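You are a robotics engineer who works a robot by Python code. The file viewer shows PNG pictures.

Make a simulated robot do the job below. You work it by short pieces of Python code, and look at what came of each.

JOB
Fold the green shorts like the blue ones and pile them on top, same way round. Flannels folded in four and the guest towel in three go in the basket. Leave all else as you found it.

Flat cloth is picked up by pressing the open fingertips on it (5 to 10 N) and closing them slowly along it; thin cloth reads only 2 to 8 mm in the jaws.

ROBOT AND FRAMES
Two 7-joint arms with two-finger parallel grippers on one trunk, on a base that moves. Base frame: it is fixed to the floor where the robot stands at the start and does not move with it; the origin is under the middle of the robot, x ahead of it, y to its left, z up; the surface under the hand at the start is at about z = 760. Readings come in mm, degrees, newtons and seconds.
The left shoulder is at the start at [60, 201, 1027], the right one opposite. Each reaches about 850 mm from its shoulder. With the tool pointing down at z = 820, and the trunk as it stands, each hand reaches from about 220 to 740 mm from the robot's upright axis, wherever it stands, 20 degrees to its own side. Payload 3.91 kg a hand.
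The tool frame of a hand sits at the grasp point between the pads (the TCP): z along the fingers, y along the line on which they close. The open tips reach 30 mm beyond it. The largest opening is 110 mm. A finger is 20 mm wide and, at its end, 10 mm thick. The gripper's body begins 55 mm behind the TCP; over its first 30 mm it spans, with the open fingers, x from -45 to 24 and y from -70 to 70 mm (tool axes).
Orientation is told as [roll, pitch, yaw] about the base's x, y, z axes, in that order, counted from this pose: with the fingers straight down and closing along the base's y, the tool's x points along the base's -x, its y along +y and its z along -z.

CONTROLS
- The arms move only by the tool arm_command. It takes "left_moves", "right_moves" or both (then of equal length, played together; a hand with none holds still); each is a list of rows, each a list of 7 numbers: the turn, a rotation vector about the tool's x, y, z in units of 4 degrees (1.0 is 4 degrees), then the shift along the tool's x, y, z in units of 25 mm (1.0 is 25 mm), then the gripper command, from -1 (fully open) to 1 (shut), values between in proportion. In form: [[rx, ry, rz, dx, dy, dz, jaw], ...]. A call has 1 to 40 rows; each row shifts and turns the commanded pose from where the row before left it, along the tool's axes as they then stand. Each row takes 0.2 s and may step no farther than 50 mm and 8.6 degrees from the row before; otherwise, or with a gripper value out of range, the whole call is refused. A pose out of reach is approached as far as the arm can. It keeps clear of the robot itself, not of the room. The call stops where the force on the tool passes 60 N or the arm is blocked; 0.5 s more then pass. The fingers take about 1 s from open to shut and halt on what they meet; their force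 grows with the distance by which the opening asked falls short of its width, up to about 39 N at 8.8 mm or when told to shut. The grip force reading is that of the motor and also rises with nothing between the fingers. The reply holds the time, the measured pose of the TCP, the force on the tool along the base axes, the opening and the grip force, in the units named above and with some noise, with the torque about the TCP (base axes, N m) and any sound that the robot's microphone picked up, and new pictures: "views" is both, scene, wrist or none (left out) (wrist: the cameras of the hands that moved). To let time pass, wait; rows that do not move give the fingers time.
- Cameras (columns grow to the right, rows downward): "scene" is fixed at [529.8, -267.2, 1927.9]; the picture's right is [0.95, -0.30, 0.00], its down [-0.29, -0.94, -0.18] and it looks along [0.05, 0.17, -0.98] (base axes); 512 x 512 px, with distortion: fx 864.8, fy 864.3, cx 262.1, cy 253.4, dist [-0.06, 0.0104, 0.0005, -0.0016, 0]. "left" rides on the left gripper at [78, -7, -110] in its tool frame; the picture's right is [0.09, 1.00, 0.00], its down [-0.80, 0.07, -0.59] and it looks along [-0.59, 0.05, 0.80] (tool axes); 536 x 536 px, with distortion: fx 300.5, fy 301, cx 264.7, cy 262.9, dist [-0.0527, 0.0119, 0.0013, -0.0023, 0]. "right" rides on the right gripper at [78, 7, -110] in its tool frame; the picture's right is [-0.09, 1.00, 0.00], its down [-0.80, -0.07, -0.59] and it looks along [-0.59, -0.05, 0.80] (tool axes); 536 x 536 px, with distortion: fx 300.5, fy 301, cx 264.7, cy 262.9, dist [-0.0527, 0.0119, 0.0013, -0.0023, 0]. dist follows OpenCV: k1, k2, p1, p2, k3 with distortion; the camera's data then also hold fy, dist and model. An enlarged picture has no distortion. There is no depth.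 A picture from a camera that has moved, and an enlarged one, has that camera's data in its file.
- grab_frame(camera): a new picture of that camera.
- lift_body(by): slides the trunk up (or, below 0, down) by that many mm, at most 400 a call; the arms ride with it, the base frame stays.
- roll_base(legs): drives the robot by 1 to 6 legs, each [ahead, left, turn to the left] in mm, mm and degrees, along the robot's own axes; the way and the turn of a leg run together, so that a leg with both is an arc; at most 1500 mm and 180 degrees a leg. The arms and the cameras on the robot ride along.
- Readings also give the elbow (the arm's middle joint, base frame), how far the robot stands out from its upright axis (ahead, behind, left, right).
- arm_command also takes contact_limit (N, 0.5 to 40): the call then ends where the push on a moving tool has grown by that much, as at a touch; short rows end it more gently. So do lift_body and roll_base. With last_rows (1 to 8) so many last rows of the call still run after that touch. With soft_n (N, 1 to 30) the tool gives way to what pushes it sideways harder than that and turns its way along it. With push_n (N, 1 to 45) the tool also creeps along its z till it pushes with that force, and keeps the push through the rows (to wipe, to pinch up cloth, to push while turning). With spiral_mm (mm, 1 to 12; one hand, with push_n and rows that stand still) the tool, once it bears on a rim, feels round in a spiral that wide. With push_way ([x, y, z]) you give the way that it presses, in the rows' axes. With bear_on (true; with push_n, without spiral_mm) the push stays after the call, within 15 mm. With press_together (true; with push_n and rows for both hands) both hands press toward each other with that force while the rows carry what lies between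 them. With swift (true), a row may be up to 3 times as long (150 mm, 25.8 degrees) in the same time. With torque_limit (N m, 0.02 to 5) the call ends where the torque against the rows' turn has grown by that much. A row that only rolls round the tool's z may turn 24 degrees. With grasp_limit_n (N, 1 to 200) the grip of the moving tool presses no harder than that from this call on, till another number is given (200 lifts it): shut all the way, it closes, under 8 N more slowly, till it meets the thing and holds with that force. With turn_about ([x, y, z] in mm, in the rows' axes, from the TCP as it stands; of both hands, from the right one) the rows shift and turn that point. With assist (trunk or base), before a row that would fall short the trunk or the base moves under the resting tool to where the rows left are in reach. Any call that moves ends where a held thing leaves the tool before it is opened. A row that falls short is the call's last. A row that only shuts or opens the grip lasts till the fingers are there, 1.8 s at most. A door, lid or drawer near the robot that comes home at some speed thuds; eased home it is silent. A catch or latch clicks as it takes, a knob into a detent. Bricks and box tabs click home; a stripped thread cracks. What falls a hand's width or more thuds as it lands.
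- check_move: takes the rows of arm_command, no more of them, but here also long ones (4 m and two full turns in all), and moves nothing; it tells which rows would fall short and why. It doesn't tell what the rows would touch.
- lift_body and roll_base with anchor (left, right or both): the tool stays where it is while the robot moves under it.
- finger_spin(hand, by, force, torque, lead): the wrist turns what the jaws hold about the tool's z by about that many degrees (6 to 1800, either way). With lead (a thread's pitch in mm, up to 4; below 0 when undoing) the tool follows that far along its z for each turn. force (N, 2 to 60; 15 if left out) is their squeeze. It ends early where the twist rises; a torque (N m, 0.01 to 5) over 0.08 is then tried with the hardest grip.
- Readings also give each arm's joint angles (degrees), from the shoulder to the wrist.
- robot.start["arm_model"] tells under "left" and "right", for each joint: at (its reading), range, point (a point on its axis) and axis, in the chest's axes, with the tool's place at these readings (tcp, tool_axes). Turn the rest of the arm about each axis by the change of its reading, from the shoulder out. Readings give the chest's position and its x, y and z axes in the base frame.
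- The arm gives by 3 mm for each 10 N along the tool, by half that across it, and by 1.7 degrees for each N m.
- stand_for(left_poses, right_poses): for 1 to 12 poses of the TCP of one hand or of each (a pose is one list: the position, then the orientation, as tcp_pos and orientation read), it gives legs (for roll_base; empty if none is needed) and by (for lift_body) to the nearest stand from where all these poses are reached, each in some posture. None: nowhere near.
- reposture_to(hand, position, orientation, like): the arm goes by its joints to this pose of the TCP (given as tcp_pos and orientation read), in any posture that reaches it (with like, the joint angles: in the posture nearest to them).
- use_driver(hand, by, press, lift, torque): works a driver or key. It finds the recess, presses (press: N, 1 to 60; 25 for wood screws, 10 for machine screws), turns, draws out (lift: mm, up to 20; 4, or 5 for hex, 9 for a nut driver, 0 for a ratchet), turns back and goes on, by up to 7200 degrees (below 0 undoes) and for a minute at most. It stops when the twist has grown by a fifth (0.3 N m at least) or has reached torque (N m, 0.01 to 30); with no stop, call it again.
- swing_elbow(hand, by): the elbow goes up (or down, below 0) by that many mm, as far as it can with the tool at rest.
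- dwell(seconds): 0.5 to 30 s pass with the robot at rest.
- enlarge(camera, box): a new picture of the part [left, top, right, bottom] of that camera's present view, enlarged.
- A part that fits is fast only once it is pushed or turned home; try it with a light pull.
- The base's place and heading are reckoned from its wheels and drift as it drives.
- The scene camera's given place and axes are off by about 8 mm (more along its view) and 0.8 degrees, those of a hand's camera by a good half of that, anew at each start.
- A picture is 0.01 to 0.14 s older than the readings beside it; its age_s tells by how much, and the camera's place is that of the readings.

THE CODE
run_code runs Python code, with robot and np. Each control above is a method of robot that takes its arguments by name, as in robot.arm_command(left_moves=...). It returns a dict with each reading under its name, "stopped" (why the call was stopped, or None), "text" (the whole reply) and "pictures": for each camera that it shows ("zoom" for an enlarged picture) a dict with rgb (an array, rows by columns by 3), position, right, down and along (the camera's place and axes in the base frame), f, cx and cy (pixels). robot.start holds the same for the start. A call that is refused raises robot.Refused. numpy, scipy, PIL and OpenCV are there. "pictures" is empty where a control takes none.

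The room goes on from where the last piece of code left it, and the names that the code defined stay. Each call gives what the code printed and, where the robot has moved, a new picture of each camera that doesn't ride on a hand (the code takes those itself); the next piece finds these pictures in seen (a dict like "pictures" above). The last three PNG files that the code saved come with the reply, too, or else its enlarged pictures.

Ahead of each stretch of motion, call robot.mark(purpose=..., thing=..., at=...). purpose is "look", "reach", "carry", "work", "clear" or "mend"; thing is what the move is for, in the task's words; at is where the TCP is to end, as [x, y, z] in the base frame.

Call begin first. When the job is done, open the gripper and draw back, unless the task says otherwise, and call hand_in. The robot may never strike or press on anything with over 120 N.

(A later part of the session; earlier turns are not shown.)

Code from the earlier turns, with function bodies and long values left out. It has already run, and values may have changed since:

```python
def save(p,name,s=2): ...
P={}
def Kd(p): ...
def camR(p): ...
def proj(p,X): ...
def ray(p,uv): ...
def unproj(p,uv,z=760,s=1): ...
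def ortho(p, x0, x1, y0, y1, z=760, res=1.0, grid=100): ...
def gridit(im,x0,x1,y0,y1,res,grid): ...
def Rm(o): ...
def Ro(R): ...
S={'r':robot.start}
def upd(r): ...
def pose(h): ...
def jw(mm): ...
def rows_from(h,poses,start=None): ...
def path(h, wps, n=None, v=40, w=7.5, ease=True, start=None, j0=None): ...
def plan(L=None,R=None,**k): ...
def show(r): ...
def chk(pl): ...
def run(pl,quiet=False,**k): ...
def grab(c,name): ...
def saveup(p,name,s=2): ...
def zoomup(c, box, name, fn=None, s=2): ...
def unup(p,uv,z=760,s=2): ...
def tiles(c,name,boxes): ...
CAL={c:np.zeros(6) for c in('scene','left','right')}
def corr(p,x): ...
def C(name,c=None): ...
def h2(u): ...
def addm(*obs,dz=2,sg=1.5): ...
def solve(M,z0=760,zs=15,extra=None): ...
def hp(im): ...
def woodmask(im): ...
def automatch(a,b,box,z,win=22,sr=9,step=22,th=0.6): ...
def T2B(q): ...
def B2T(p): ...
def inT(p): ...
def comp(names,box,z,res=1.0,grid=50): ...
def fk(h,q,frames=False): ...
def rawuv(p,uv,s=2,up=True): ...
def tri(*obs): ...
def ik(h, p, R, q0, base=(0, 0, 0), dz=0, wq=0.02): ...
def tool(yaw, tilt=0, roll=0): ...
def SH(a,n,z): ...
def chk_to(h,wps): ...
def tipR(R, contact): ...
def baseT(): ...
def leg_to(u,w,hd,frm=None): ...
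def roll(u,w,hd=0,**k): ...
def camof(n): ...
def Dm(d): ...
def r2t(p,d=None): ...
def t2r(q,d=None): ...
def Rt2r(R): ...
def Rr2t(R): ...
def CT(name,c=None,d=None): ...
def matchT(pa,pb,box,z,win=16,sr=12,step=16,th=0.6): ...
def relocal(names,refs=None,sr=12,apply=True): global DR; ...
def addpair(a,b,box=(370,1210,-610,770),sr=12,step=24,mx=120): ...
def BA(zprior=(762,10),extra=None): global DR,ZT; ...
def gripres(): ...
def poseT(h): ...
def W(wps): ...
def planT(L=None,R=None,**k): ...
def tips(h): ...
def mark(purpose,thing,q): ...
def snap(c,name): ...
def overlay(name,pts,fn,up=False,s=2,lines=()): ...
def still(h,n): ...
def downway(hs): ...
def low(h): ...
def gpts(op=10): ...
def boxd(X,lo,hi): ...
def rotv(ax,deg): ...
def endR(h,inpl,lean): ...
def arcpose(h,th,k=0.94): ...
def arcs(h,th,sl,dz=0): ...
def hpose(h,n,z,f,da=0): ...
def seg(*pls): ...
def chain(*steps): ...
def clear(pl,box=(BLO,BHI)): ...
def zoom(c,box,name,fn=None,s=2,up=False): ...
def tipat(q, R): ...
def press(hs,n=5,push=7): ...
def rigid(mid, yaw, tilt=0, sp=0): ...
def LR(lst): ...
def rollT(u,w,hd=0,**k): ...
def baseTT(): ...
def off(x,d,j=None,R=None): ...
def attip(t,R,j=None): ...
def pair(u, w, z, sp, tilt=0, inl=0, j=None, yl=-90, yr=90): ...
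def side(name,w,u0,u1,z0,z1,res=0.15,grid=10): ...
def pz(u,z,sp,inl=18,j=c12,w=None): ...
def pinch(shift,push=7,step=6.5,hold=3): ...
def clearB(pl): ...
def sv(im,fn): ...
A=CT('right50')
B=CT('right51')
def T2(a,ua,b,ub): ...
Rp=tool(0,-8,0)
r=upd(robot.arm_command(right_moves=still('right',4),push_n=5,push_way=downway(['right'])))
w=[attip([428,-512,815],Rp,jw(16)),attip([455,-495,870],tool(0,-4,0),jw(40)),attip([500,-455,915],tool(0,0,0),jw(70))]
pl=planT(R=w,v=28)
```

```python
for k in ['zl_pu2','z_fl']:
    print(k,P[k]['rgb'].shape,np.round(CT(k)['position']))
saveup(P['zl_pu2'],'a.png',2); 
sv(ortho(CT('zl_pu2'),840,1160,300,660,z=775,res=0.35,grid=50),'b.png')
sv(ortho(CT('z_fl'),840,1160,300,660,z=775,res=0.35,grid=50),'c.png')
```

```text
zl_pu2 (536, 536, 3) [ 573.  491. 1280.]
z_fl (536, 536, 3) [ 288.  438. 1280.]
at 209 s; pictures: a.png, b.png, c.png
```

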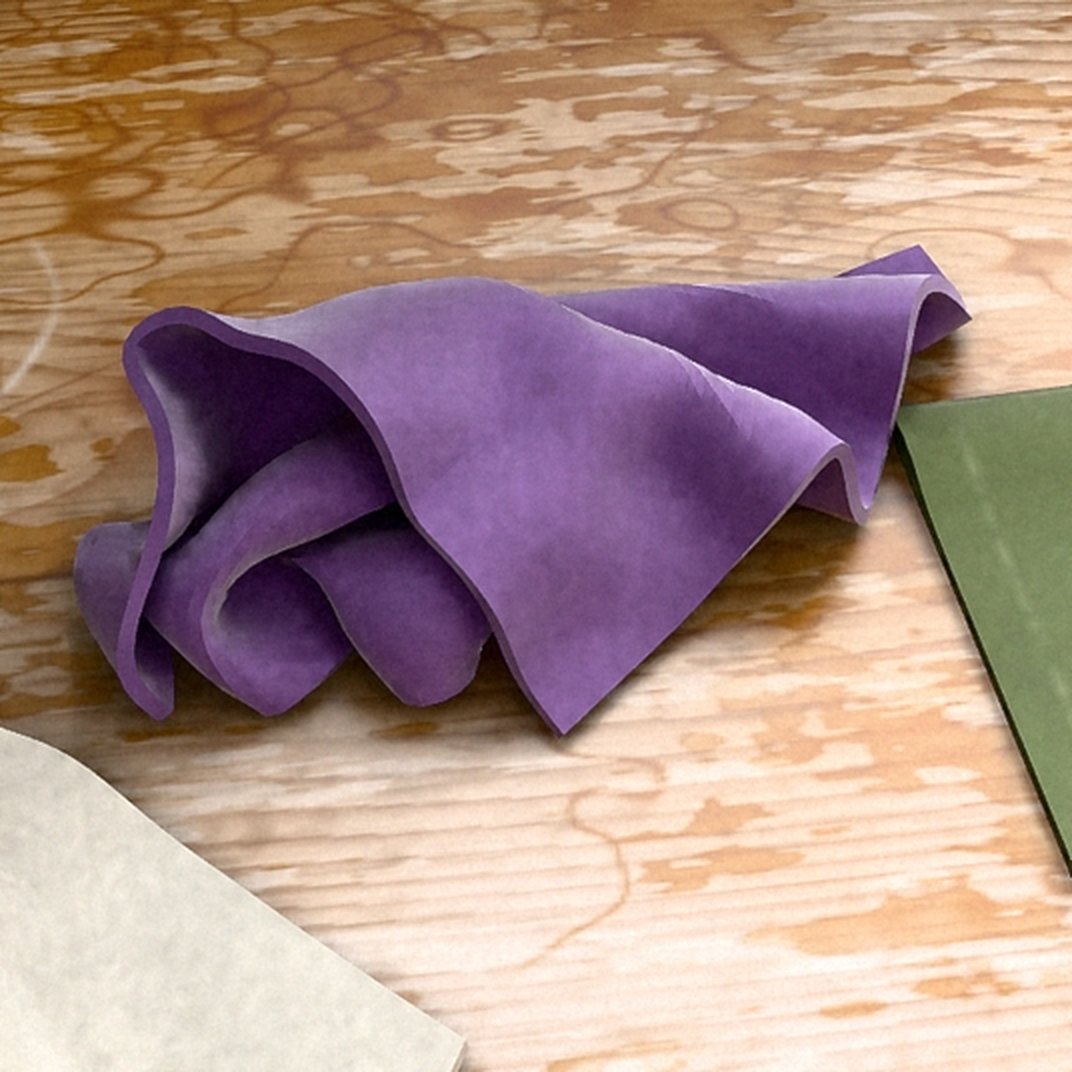

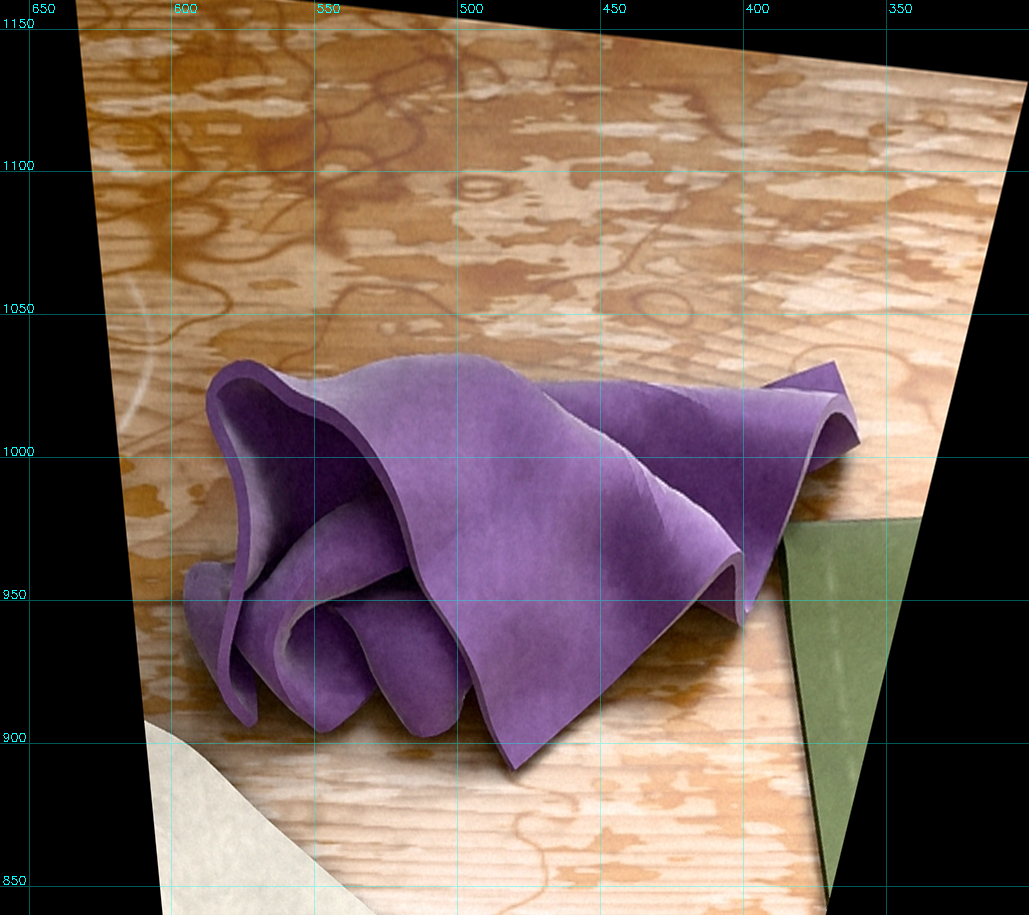

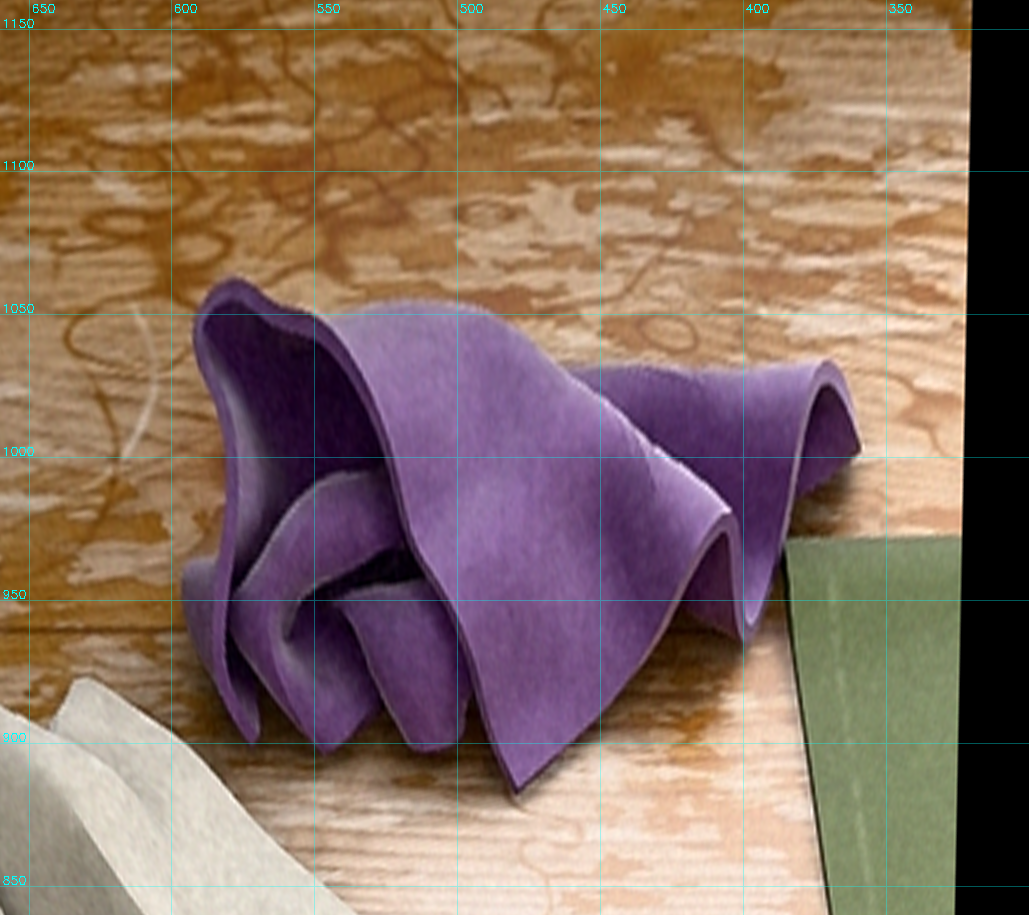

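```python
print([k for k in S['r'].keys()])
print(S['r'].get('chest_pos'),S['r'].get('chest'))
A=CT('zl_pu2'); B=CT('z_fl')
def Tor(q1,q2):
    # points read off the two ortho pictures (z=775)
    L=[]
    for c,(x,y) in((A,q1),(B,q2)):
        X=np.array([1160-y*0.35,660-x*0.35,775]); o=np.array(c['position']); v=X-o; v/=np.linalg.norm(v); L.append((o,v))
    M=sum(np.eye(3)-np.outer(v,v) for o,v in L); b=sum((np.eye(3)-np.outer(v,v))@o for o,v in L); return np.round(np.linalg.solve(M,b))
for nm,a,b in[('A',(514,768),(517,792)),('crest1',(738,553),(725,510)),('tr1',(745,625),(748,640)),('crest2',(840,397),(828,363)),('tr2',(860,443),(860,450)),('arch',(247,361),(235,280)),('D',(252,725),(255,743)),('lobe',(425,736),(432,750))]:
    print(nm,Tor(a,b))
```

```text
['stopped', 'text', 'time_s', 'left_tcp_pos', 'left_orientation', 'left_force', 'left_moment', 'left_opening', 'left_grasp_force', 'left_joint angles', 'left_elbow', 'right_tcp_pos', 'right_orientation', 'right_force', 'right_moment', 'right_opening', 'right_grasp_force', 'right_joint angles', 'right_elbow', "right joints allow a turn about the tool's z of", 'trunk travel left (down, up)', 'robot x, y, heading', 'stands out', 'chest position', 'chest axes', 'pictures']
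None None
A [901. 480. 760.]
crest1 [945. 407. 802.]
tr1 [948. 397. 765.]
crest2 [1001.  372.  797.]
tr2 [1008.  358.  771.]
arch [992. 566. 820.]
D [914. 574. 764.]
lobe [909. 511. 765.]
at 209 s; pictures: none, as the robot has not moved
```

```python
qL=np.array(S['r']['left_joint angles']); qR=np.array(S['r']['right_joint angles'])
print(S['r']['chest position'])
for base in[(155,300,0),(155,340,0),(155,380,0)]:
    for yaw,tl in[(38,35),(38,42),(28,38)]:
        p,R,_=attip([943,463,763],tool(yaw,tl)); q,e,pts=ik('left',p,R,qL,base); print(base,'L',yaw,tl,np.round(q),round(e,1))
    for t,yaw,tl in[([860,495,763],60,35),([860,495,763],60,42),([800,450,763],65,30)]:
        p,R,_=attip(t,tool(yaw,tl)); q,e,pts=ik('right',p,R,np.array([-51,87,-72,62,58,74,-4]),base); print(base,'R',t,yaw,tl,np.round(q),round(e,1))
```

```text
[46.9, 32.0, 1031.5]
(155, 300, 0) L 38 35 [  -8.   88.    0.   26.  123.  -54. -109.] 0.1
(155, 300, 0) L 38 42 [-11.  86.  -8.  34. 119. -48. -97.] 0.1
(155, 300, 0) L 28 38 [  -8.   82.   -5.   40.  121.  -41. -109.] 0.0
(155, 300, 0) R [860, 495, 763] 60 35 [-30. 100. -58.  19.  71.  52. -54.] 0.0
(155, 300, 0) R [860, 495, 763] 60 42 [-33.  97. -52.  32.  82.  45. -71.] 0.0
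(155, 300, 0) R [800, 450, 763] 65 30 [-41.  90. -54.  51.  76.  51. -76.] 0.0
(155, 340, 0) L 38 35 [ -11.   93.    4.   18.  121.  -59. -109.] 0.1
(155, 340, 0) L 38 42 [-14.  90.  -5.  28. 119. -52. -98.] 0.1
(155, 340, 0) L 28 38 [ -11.   85.   -3.   36.  121.  -44. -108.] 0.1
(155, 340, 0) R [860, 495, 763] 60 35 [-32.  96. -55.  32.  75.  51. -66.] 0.0
(155, 340, 0) R [860, 495, 763] 60 42 [-33.  94. -53.  41.  87.  46. -80.] 0.0
(155, 340, 0) R [800, 450, 763] 65 30 [-40.  88. -54.  57.  78.  52. -84.] 0.0
(155, 380, 0) L 38 35 [ -14.  101.   11.    4.  117.  -64. -113.] 2.9
(155, 380, 0) L 38 42 [ -16.   97.    0.   16.  117.  -59. -101.] 0.1
(155, 380, 0) L 28 38 [ -14.   89.   -1.   29.  121.  -49. -108.] 0.1
(155, 380, 0) R [860, 495, 763] 60 35 [-32.  92. -55.  40.  78.  51. -74.] 0.0
(155, 380, 0) R [860, 495, 763] 60 42 [-32.  92. -54.  47.  92.  49. -88.] 0.0
(155, 380, 0) R [800, 450, 763] 65 30 [-38.  85. -55.  62.  81.  53. -90.] 0.0
at 209 s; pictures: none, as the robot has not moved
```

```python
sh=np.array([155-31,320-45.3,0])
L=[attip(np.array([780,470,915])-sh,tool(-15,28,5),jw(42)),attip(np.array([880,428,865])-sh,tool(36,38),jw(40))]
R=[attip([500,-300,940],tool(12,8),jw(55)),attip(np.array([640,185,930])-sh,tool(38,25),jw(42))]
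pl=planT(L=L,R=R,v=36); clear(pl); print(chk(pl)['text'][:600])
```

```text
left 14 rows; basket 238 min z 860.4
right 14 rows; basket 62 min z 918.5
hands apart 128
every row is in reach
every row is in reach
at 209 s; pictures: scene
```

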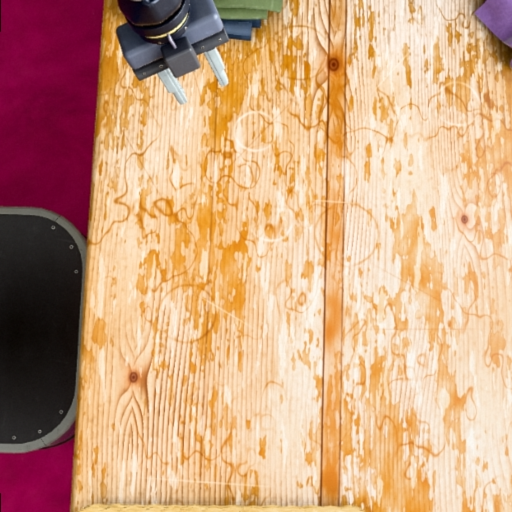

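```python
mark('reach','purple flannel',[868,419,889])
run(pl)
rollT(155,320,0)
print(baseTT())
snap('left','left55'); snap('right','right55'); snap('scene','sc55')
relocal(['left55','right55'],refs=['sc18','left2','right2','left18','right18'],sr=18)
print(baseTT(),tips('left'),tips('right'))
saveup(P['left55'],'a.png',2); saveup(P['right55'],'b.png',2)
```

```text
t 212.9 stopped: None
  left [750.4, -100.6, 890.1] [-0.4, -38.1, 17.5] F [-0.9, 0.3, 0.5] open 40.3 gf 0.0 J [-44.5, 94.5, -89.9, 55.7, 53.7, 50.1, 34.4] el [321.0, -89.0, 1083.0]
  right [449.9, -253.8, 956.2] [-0.2, -24.9, 19.5] F [0.6, -0.1, -0.2] open 41.5 gf 0.0 J [-56.1, 36.3, -65.1, 112.6, 48.6, 38.2, -75.4] el [165.0, -152.0, 1340.0]
  base [45.3, 31.9, -18.3] trunk [-471.0, 119.0] out [750.0, 290.0, 300.0, 300.0]
leg [124.5 274.5  -0.2]
t 215.0 stopped: None
  left [957.3, 122.6, 891.4] [-0.5, -38.1, 17.4] F [-0.4, 0.2, 0.5] open 40.3 gf 0.1 J [-44.7, 94.4, -89.8, 55.9, 53.7, 50.0, 34.3] el [528.0, 135.0, 1084.0]
  right [656.9, -30.8, 956.3] [-0.2, -24.9, 19.4] F [0.5, -0.1, -0.5] open 41.5 gf 0.0 J [-56.0, 36.3, -65.1, 112.6, 48.5, 38.2, -75.5] el [372.0, 72.0, 1340.0]
  base [255.8, 254.3, -18.4] trunk [-471.0, 119.0] out [750.0, 290.0, 300.0, 300.0]
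baseT [159.1 323.7   0.6]
[159.9 323.    0.1]
left55 sc18 20 [ 1.  -4.2] [0.2 0.4]
left55 left2 155 [ 1.3 -3.6] [1.7 2.2]
left55 left18 55 [ 5.5 -0.3] [1.8 1.3]
left55 right18 66 [ 5.5 -3.7] [2.9 1.8]
right55 sc18 428 [ 1.4 -2.4] [0.9 1.2]
right55 left2 179 [ 2.8 -0.6] [1.6 2.3]
right55 right2 102 [ 2.1 -5.2] [0.7 0.5]
right55 left18 8 [2.7 1.9] [0.3 0.3]
right55 right18 78 [ 1.8 -0.2] [3.  0.6]
shift at [886.4 337.5] [2.02, -2.94, -0.24] med res 0.9036629199048889 DR [-1.22, 1.48, -0.72]
[161.9 323.2  -0.1] [884.5 428.8 867.8] [642.2 186.  929.1]
at 215 s; pictures: scene, a.png, b.png
```

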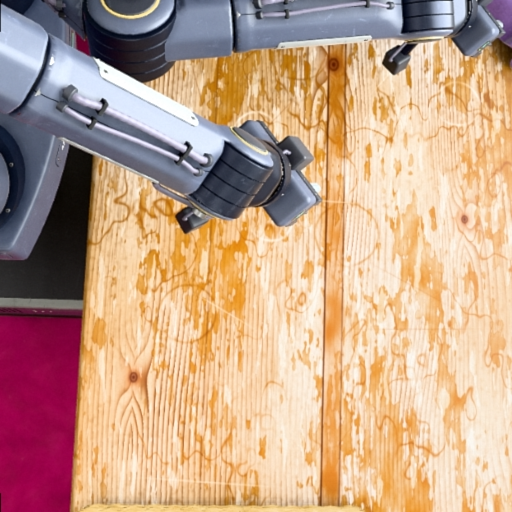

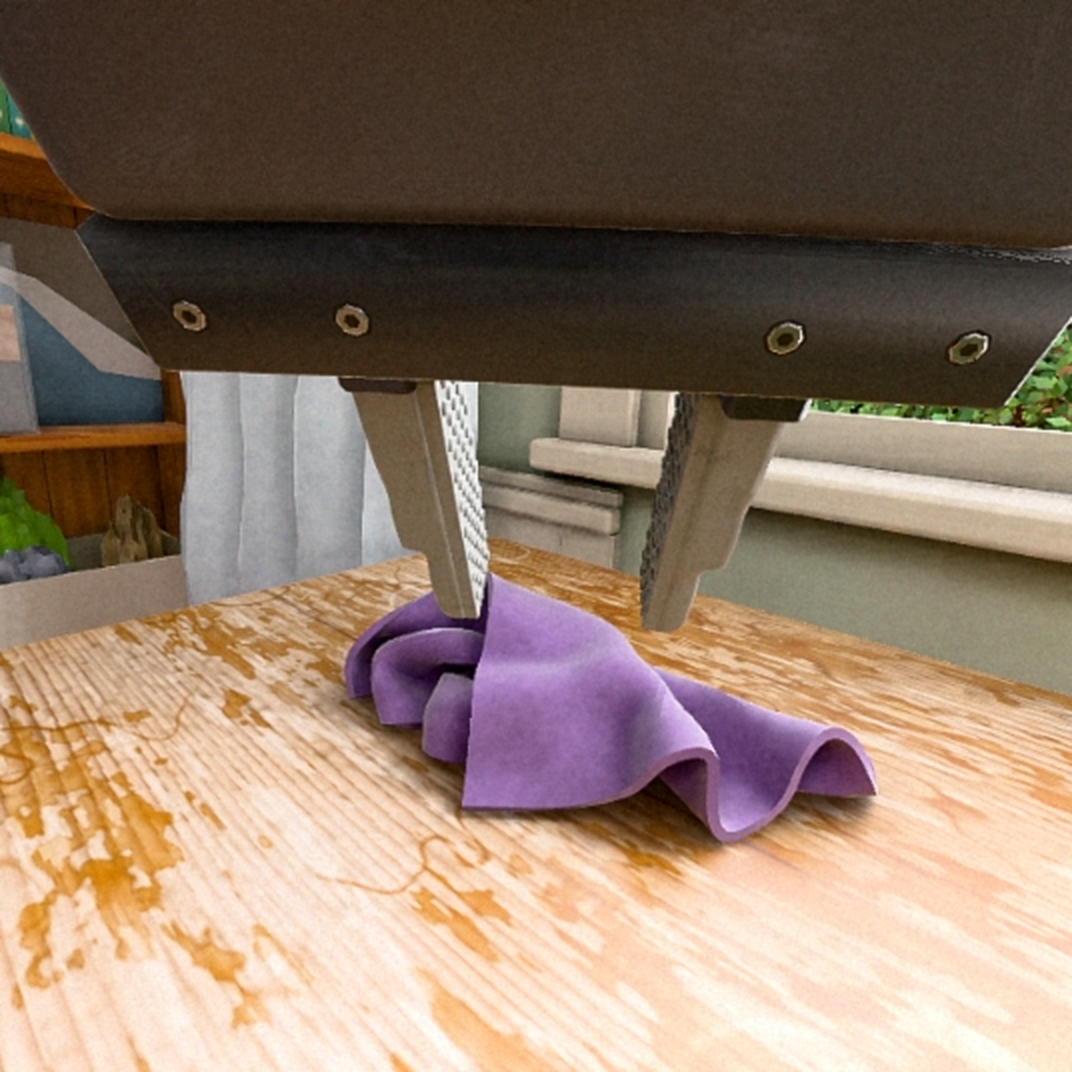

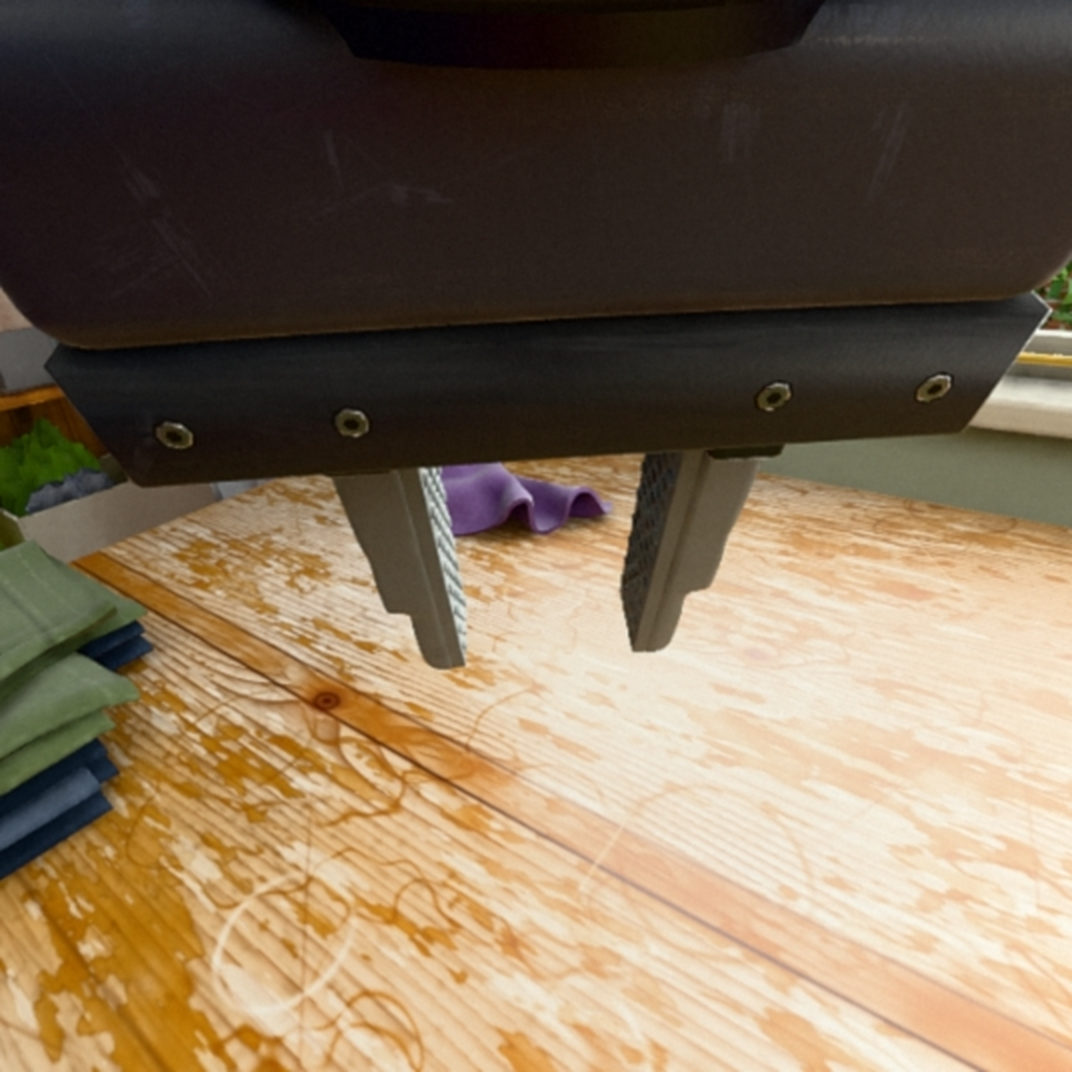

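```python
zoomup('left',[400,560,780,900],'zl55',fn='a.png')
C=CT('left55')
print('A',unup(C,(463,808),761),unup(C,(463,808),764))
print('tr1',unup(C,(727,840),761))
print('lobe',unup(C,(440,760),761),unup(C,(464,762),761))
# triangulate with the earlier top view
Atop=CT('zl_pu2')
def Tm(u55,oxy):
    X=np.array([1160-oxy[1]*0.35,660-oxy[0]*0.35,775]); o=np.array(Atop['position']); v=X-o; v/=np.linalg.norm(v)
    v2=ray(C,rawuv(C,u55))[0]; L=[(o,v),(np.array(C['position']),v2)]
    M=sum(np.eye(3)-np.outer(v,v) for o,v in L); b=sum((np.eye(3)-np.outer(v,v))@o for o,v in L); Q=np.linalg.solve(M,b)
    return np.round(Q),round(np.linalg.norm((np.eye(3)-np.outer(v,v))@(Q-o)),1)
print(Tm((463,806),(514,766)),Tm((700,748),(738,553)),Tm((835,728),(840,397)),Tm((877,794),(860,443)))
# edge 1 by intersecting with the top view's edge
for uv in[(500,807),(550,807),(590,804),(620,797),(645,782),(665,762)]:
    best=None
    for t in np.linspace(0,1,101):
        xy=np.array([514,766])*(1-t)+np.array([730,557])*t; Q,e=Tm(uv,xy)
        if best is None or e<best[1]: best=(Q,e)
    print(uv,best)
for uv in[(466,770),(470,730),(474,690),(480,660)]:
    best=None
    pts=np.array([(514,766),(495,728),(470,660),(445,615),(412,555),(392,480)])
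    for i in range(len(pts)-1):
      for t in np.linspace(0,1,31):
        xy=pts[i]*(1-t)+pts[i+1]*t; Q,e=Tm(uv,xy)
        if best is None or e<best[1]: best=(Q,e)
    print('e2',uv,best)
```

```text
A [[900.9 480.6 761. ]] [[898.4 478.  764. ]]
tr1 [[955.9 396.9 761. ]]
lobe [[914.9 509.7 761. ]] [[921.2 501.3 761. ]]
Traceback (most recent call last):
  File "code94", line 7, in <module>
    Atop=CT('zl_pu2')
  File "code16", line 17, in CT
    p=C(name,c)
TypeError: 'dict' object is not callable
at 215 s; pictures: a.png
```

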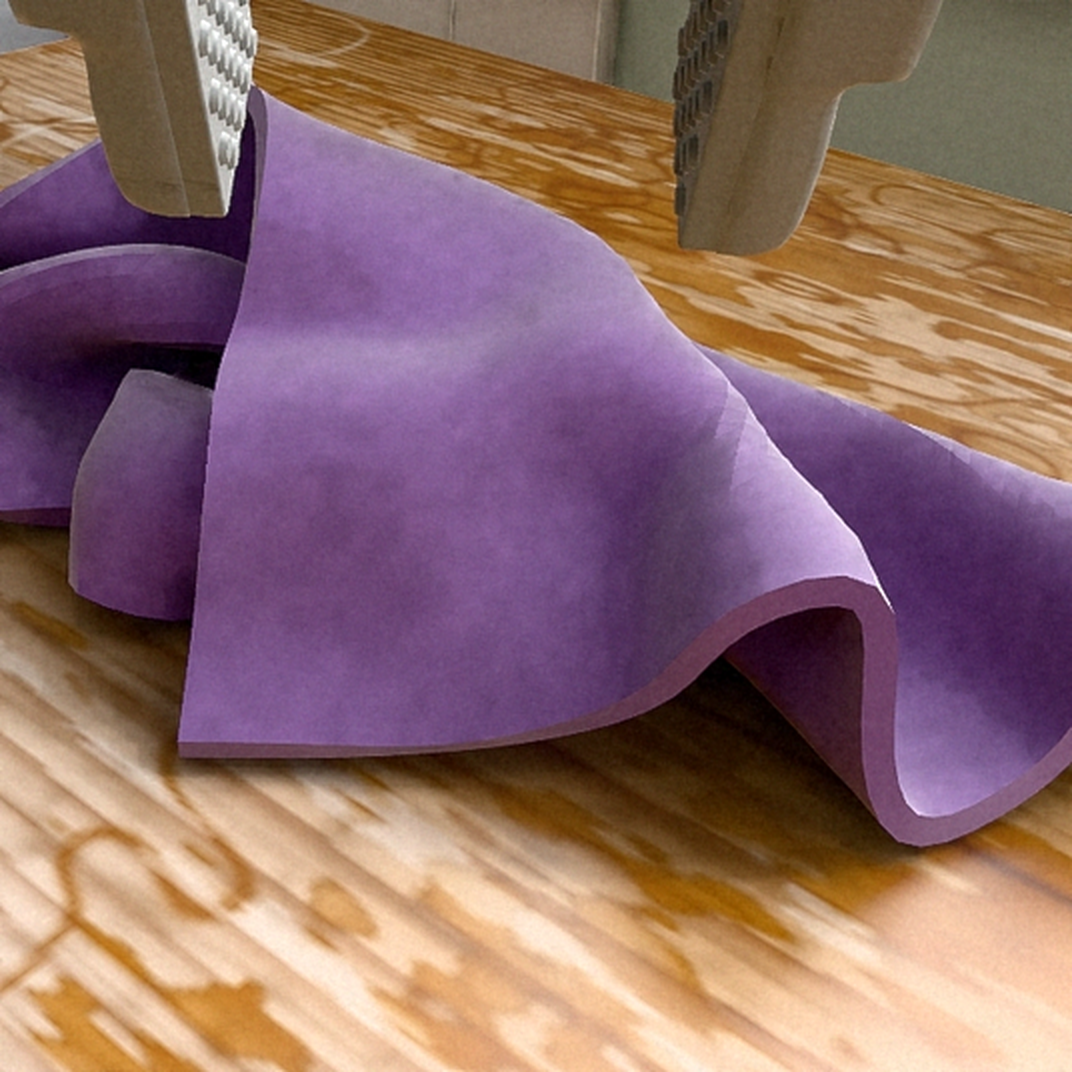

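```python
import linecache,re
hits=[]
for i in range(1,100):
    ls=linecache.getlines('code%d'%i)
    for k,l in enumerate(ls):
        if re.match(r'def (C|A|B|L|R|T2|W|Tm|Tor|sv|w|a|b)\(',l): hits.append((i,k,l))
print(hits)
for i,k,l in hits:
    if l.startswith('def C('):
        ls=linecache.getlines('code%d'%i); j=k+1
        while j<len(ls) and ls[j].startswith(' '): j+=1
        print(''.join(ls[k:j]))
```

```text
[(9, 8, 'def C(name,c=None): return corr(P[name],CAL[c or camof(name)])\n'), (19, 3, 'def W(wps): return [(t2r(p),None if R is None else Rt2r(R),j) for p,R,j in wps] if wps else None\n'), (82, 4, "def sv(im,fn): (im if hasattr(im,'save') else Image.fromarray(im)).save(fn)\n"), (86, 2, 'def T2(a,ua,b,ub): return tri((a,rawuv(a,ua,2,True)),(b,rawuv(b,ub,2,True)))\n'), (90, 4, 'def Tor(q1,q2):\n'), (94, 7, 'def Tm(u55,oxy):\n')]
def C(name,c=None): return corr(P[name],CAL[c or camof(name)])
at 215 s; pictures: none, as the robot has not moved
```

```python
def C(name,c=None): return corr(P[name],CAL[c or camof(name)])
c55=CT('left55'); ctop=CT('zl_pu2')
def Tm(u55,oxy):
    X=np.array([1160-oxy[1]*0.35,660-oxy[0]*0.35,775]); o=np.array(ctop['position']); v=X-o; v/=np.linalg.norm(v)
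    v2=ray(c55,rawuv(c55,u55))[0]; Ls=[(o,v),(np.array(c55['position']),v2)]
    M_=sum(np.eye(3)-np.outer(v,v) for o,v in Ls); b_=sum((np.eye(3)-np.outer(v,v))@o for o,v in Ls); Q_=np.linalg.solve(M_,b_)
    return np.round(Q_),round(np.linalg.norm((np.eye(3)-np.outer(v,v))@(Q_-o)),1)
print(Tm((463,806),(514,766)),Tm((700,748),(738,553)),Tm((835,728),(840,397)),Tm((877,794),(860,443)))
def along(uv,pts):
    best=None; pts=np.array(pts,float)
    for i in range(len(pts)-1):
      for t in np.linspace(0,1,61):
        Q_,e=Tm(uv,pts[i]*(1-t)+pts[i+1]*t)
        if best is None or e<best[1]: best=(Q_,e)
    return best
for uv in[(500,807),(550,807),(590,804),(620,797),(645,782),(665,762)]: print('e1',uv,along(uv,[(514,766),(730,557)]))
for uv in[(466,770),(470,730),(474,690),(480,660)]: print('e2',uv,along(uv,[(514,766),(495,728),(470,660),(445,615),(412,555),(392,480)]))
```

```text
(array([900., 480., 763.]), np.float64(0.2)) (array([944., 407., 803.]), np.float64(1.0)) (array([996., 374., 801.]), np.float64(2.2)) (array([1008.,  358.,  772.]), np.float64(0.2))
e1 (500, 807) (array([910., 469., 762.]), np.float64(0.0))
e1 (550, 807) (array([923., 455., 763.]), np.float64(0.1))
e1 (590, 804) (array([933., 444., 764.]), np.float64(0.0))
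e1 (620, 797) (array([939., 434., 770.]), np.float64(0.2))
e1 (645, 782) (array([942., 426., 779.]), np.float64(0.3))
e1 (665, 762) (array([941., 419., 793.]), np.float64(0.2))
e2 (466, 770) (array([908., 487., 771.]), np.float64(0.1))
e2 (470, 730) (array([916., 493., 783.]), np.float64(0.0))
e2 (474, 690) (array([926., 501., 794.]), np.float64(0.0))
e2 (480, 660) (array([939., 510., 800.]), np.float64(0.0))
at 215 s; pictures: none, as the robot has not moved
```

```python
RA=tool(41,38); cA=np.array([936.5,461.0,763.])
pA=tipR(RA,cA)
w=[(pA+np.array([-8,-6,45]),RA,jw(37)),(pA+np.array([0,0,4]),RA,jw(37))]
pl=planT(L=w,v=20); clear(pl); t=chk(pl)['text']; print(t[:300])
if t.count('every row')>=1:
    mark('reach','purple flannel',pA)
    run(pl)
    snap('left','left56')
    press(['left'],n=4,push=7)
    snap('left','left57')
    saveup(P['left56'],'a.png',2); saveup(P['left57'],'b.png',2)
```

```text
left 7 rows; basket 515 min z 767.3
every row is in reach
every row is in reach
t 216.8 stopped: None
  left [1024.1, 137.9, 795.6] [0.2, -37.9, 22.4] F [-1.0, 0.2, 2.1] open 37.2 gf 0.1 J [-22.8, 102.0, -93.8, 24.1, 47.3, 55.1, 55.0] el [617.0, 197.0, 1006.0]
  right [657.5, -30.2, 956.2] [-0.3, -24.9, 19.4] F [0.5, 0.1, -0.3] open 41.5 gf 0.0 J [-56.0, 36.3, -65.0, 112.6, 48.5, 38.2, -75.5] el [372.0, 72.0, 1340.0]
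  base [255.7, 254.2, -18.4] trunk [-471.0, 119.0] out [810.0, 290.0, 290.0, 300.0]
t 217.9 stopped: None
  left [1024.4, 137.5, 793.4] [0.2, -38.0, 22.4] F [-1.4, 0.3, 5.6] open 37.2 gf 0.2 J [-22.5, 102.2, -93.9, 23.6, 47.1, 55.0, 55.3] el [618.0, 198.0, 1004.0]
  right [657.4, -30.2, 956.2] [-0.3, -24.9, 19.4] F [0.5, 0.0, -0.4] open 41.5 gf 0.0 J [-55.9, 36.3, -65.0, 112.6, 48.6, 38.2, -75.5] el [373.0, 72.0, 1340.0]
  base [255.7, 254.2, -18.4] trunk [-471.0, 119.0] out [810.0, 290.0, 290.0, 300.0]
{'left': (array([942.3, 465.5, 769.8]), np.float64(764.8))}
at 218 s; pictures: scene, a.png, b.png
```

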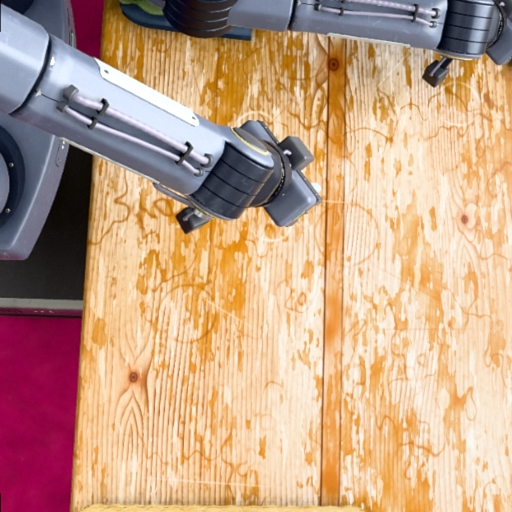

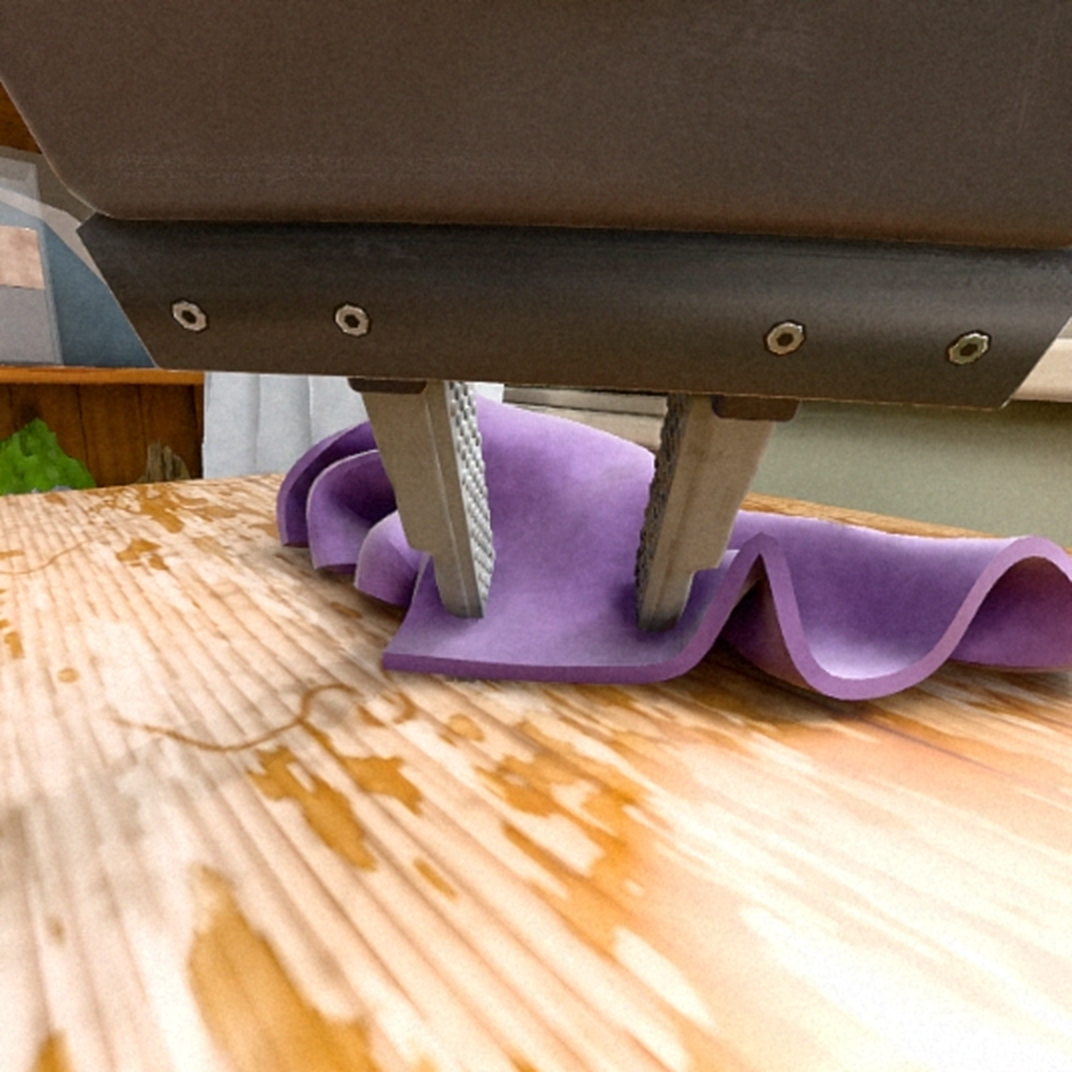

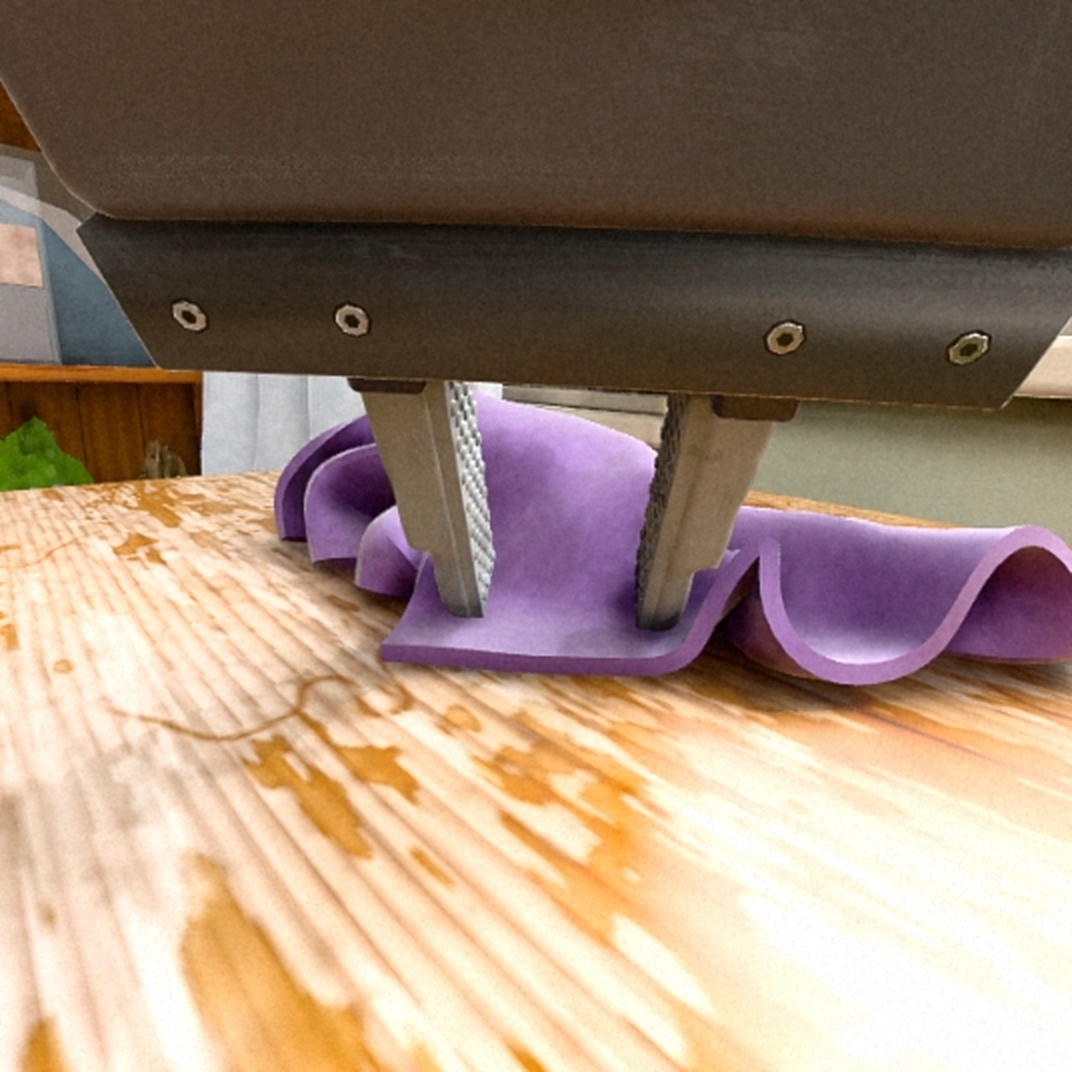

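```python
mark('work','purple flannel',pA+np.array([-7,-5,0]))
pinch({'left':[-7,-5,0]},step=5.5)
snap('left','left58'); snap('right','right58')
saveup(P['left58'],'a.png',2)
```

```text
t 220.1 stopped: None
  left [1015.8, 135.2, 792.4] [-0.2, -38.5, 22.7] F [1.0, 1.6, 6.6] open 6.0 gf 6.7 J [-25.7, 102.7, -92.9, 28.9, 47.6, 52.7, 54.1] el [605.0, 185.0, 1007.0]
  right [657.5, -30.2, 956.2] [-0.3, -24.9, 19.4] F [0.6, 0.1, -0.2] open 41.5 gf 0.2 J [-55.9, 36.4, -65.0, 112.5, 48.6, 38.2, -75.5] el [373.0, 72.0, 1340.0]
  base [255.7, 254.2, -18.4] trunk [-471.0, 119.0] out [790.0, 290.0, 290.0, 300.0]
{'left': (array([935.1, 460.7, 768.9]), np.float64(763.9))}
at 220 s; pictures: scene, a.png
```

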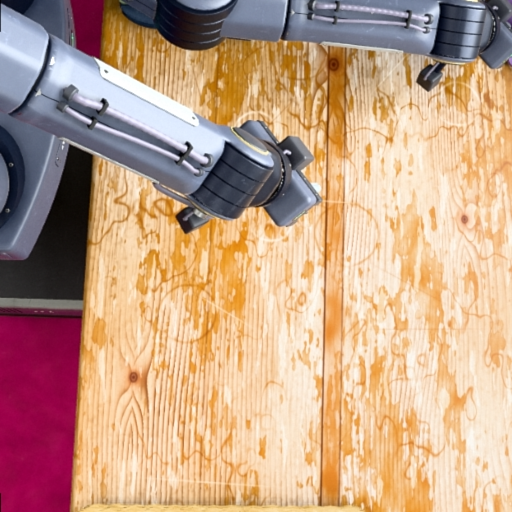

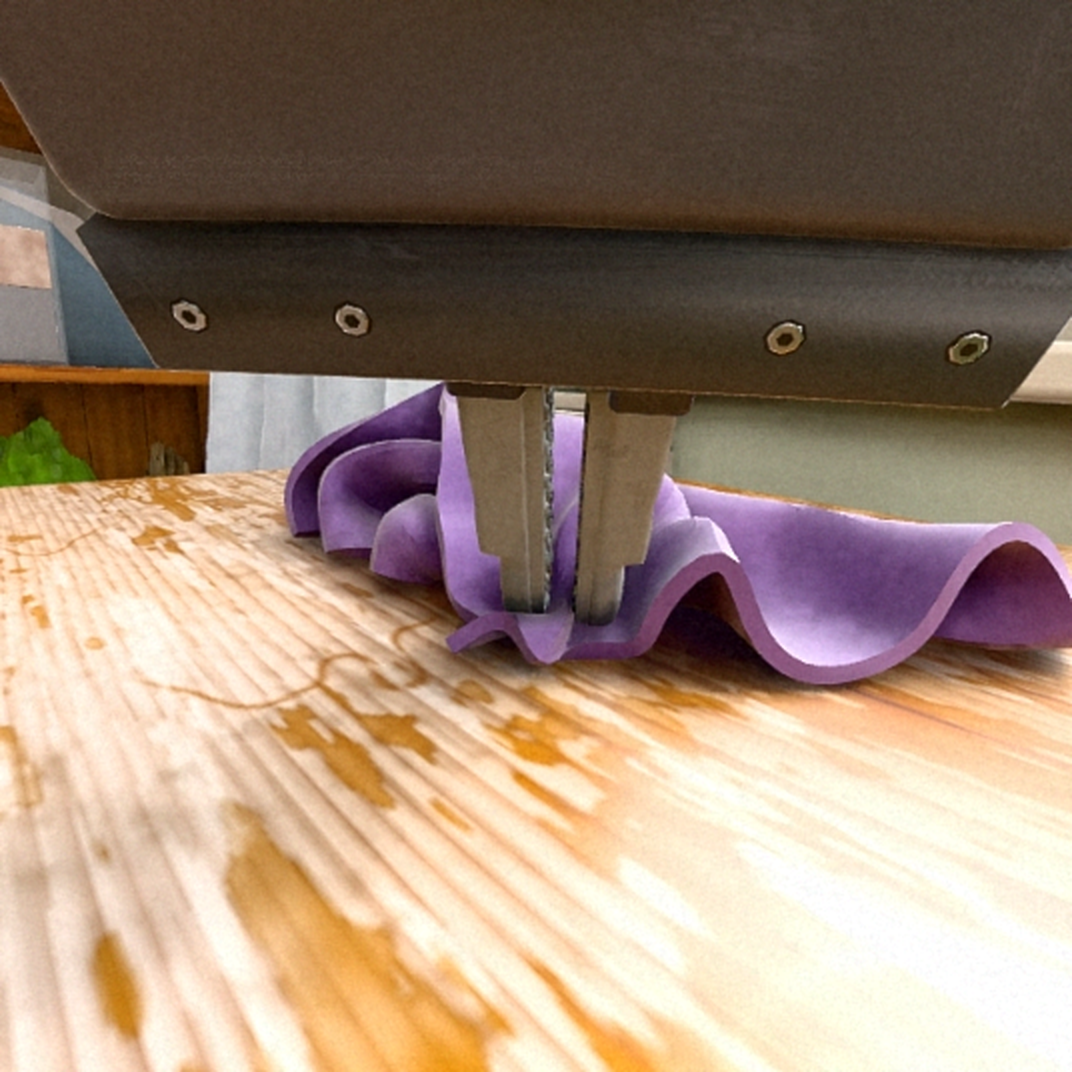

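```python
zoomup('left',[420,480,700,720],'zl58',fn='a.png')
zoomup('right',[400,440,640,600],'zr58',fn='b.png')
r=robot.grab_frame(camera='left'); print(r['text'][:800])
```

```text
taken
at 220 s; pictures: a.png, b.png
```

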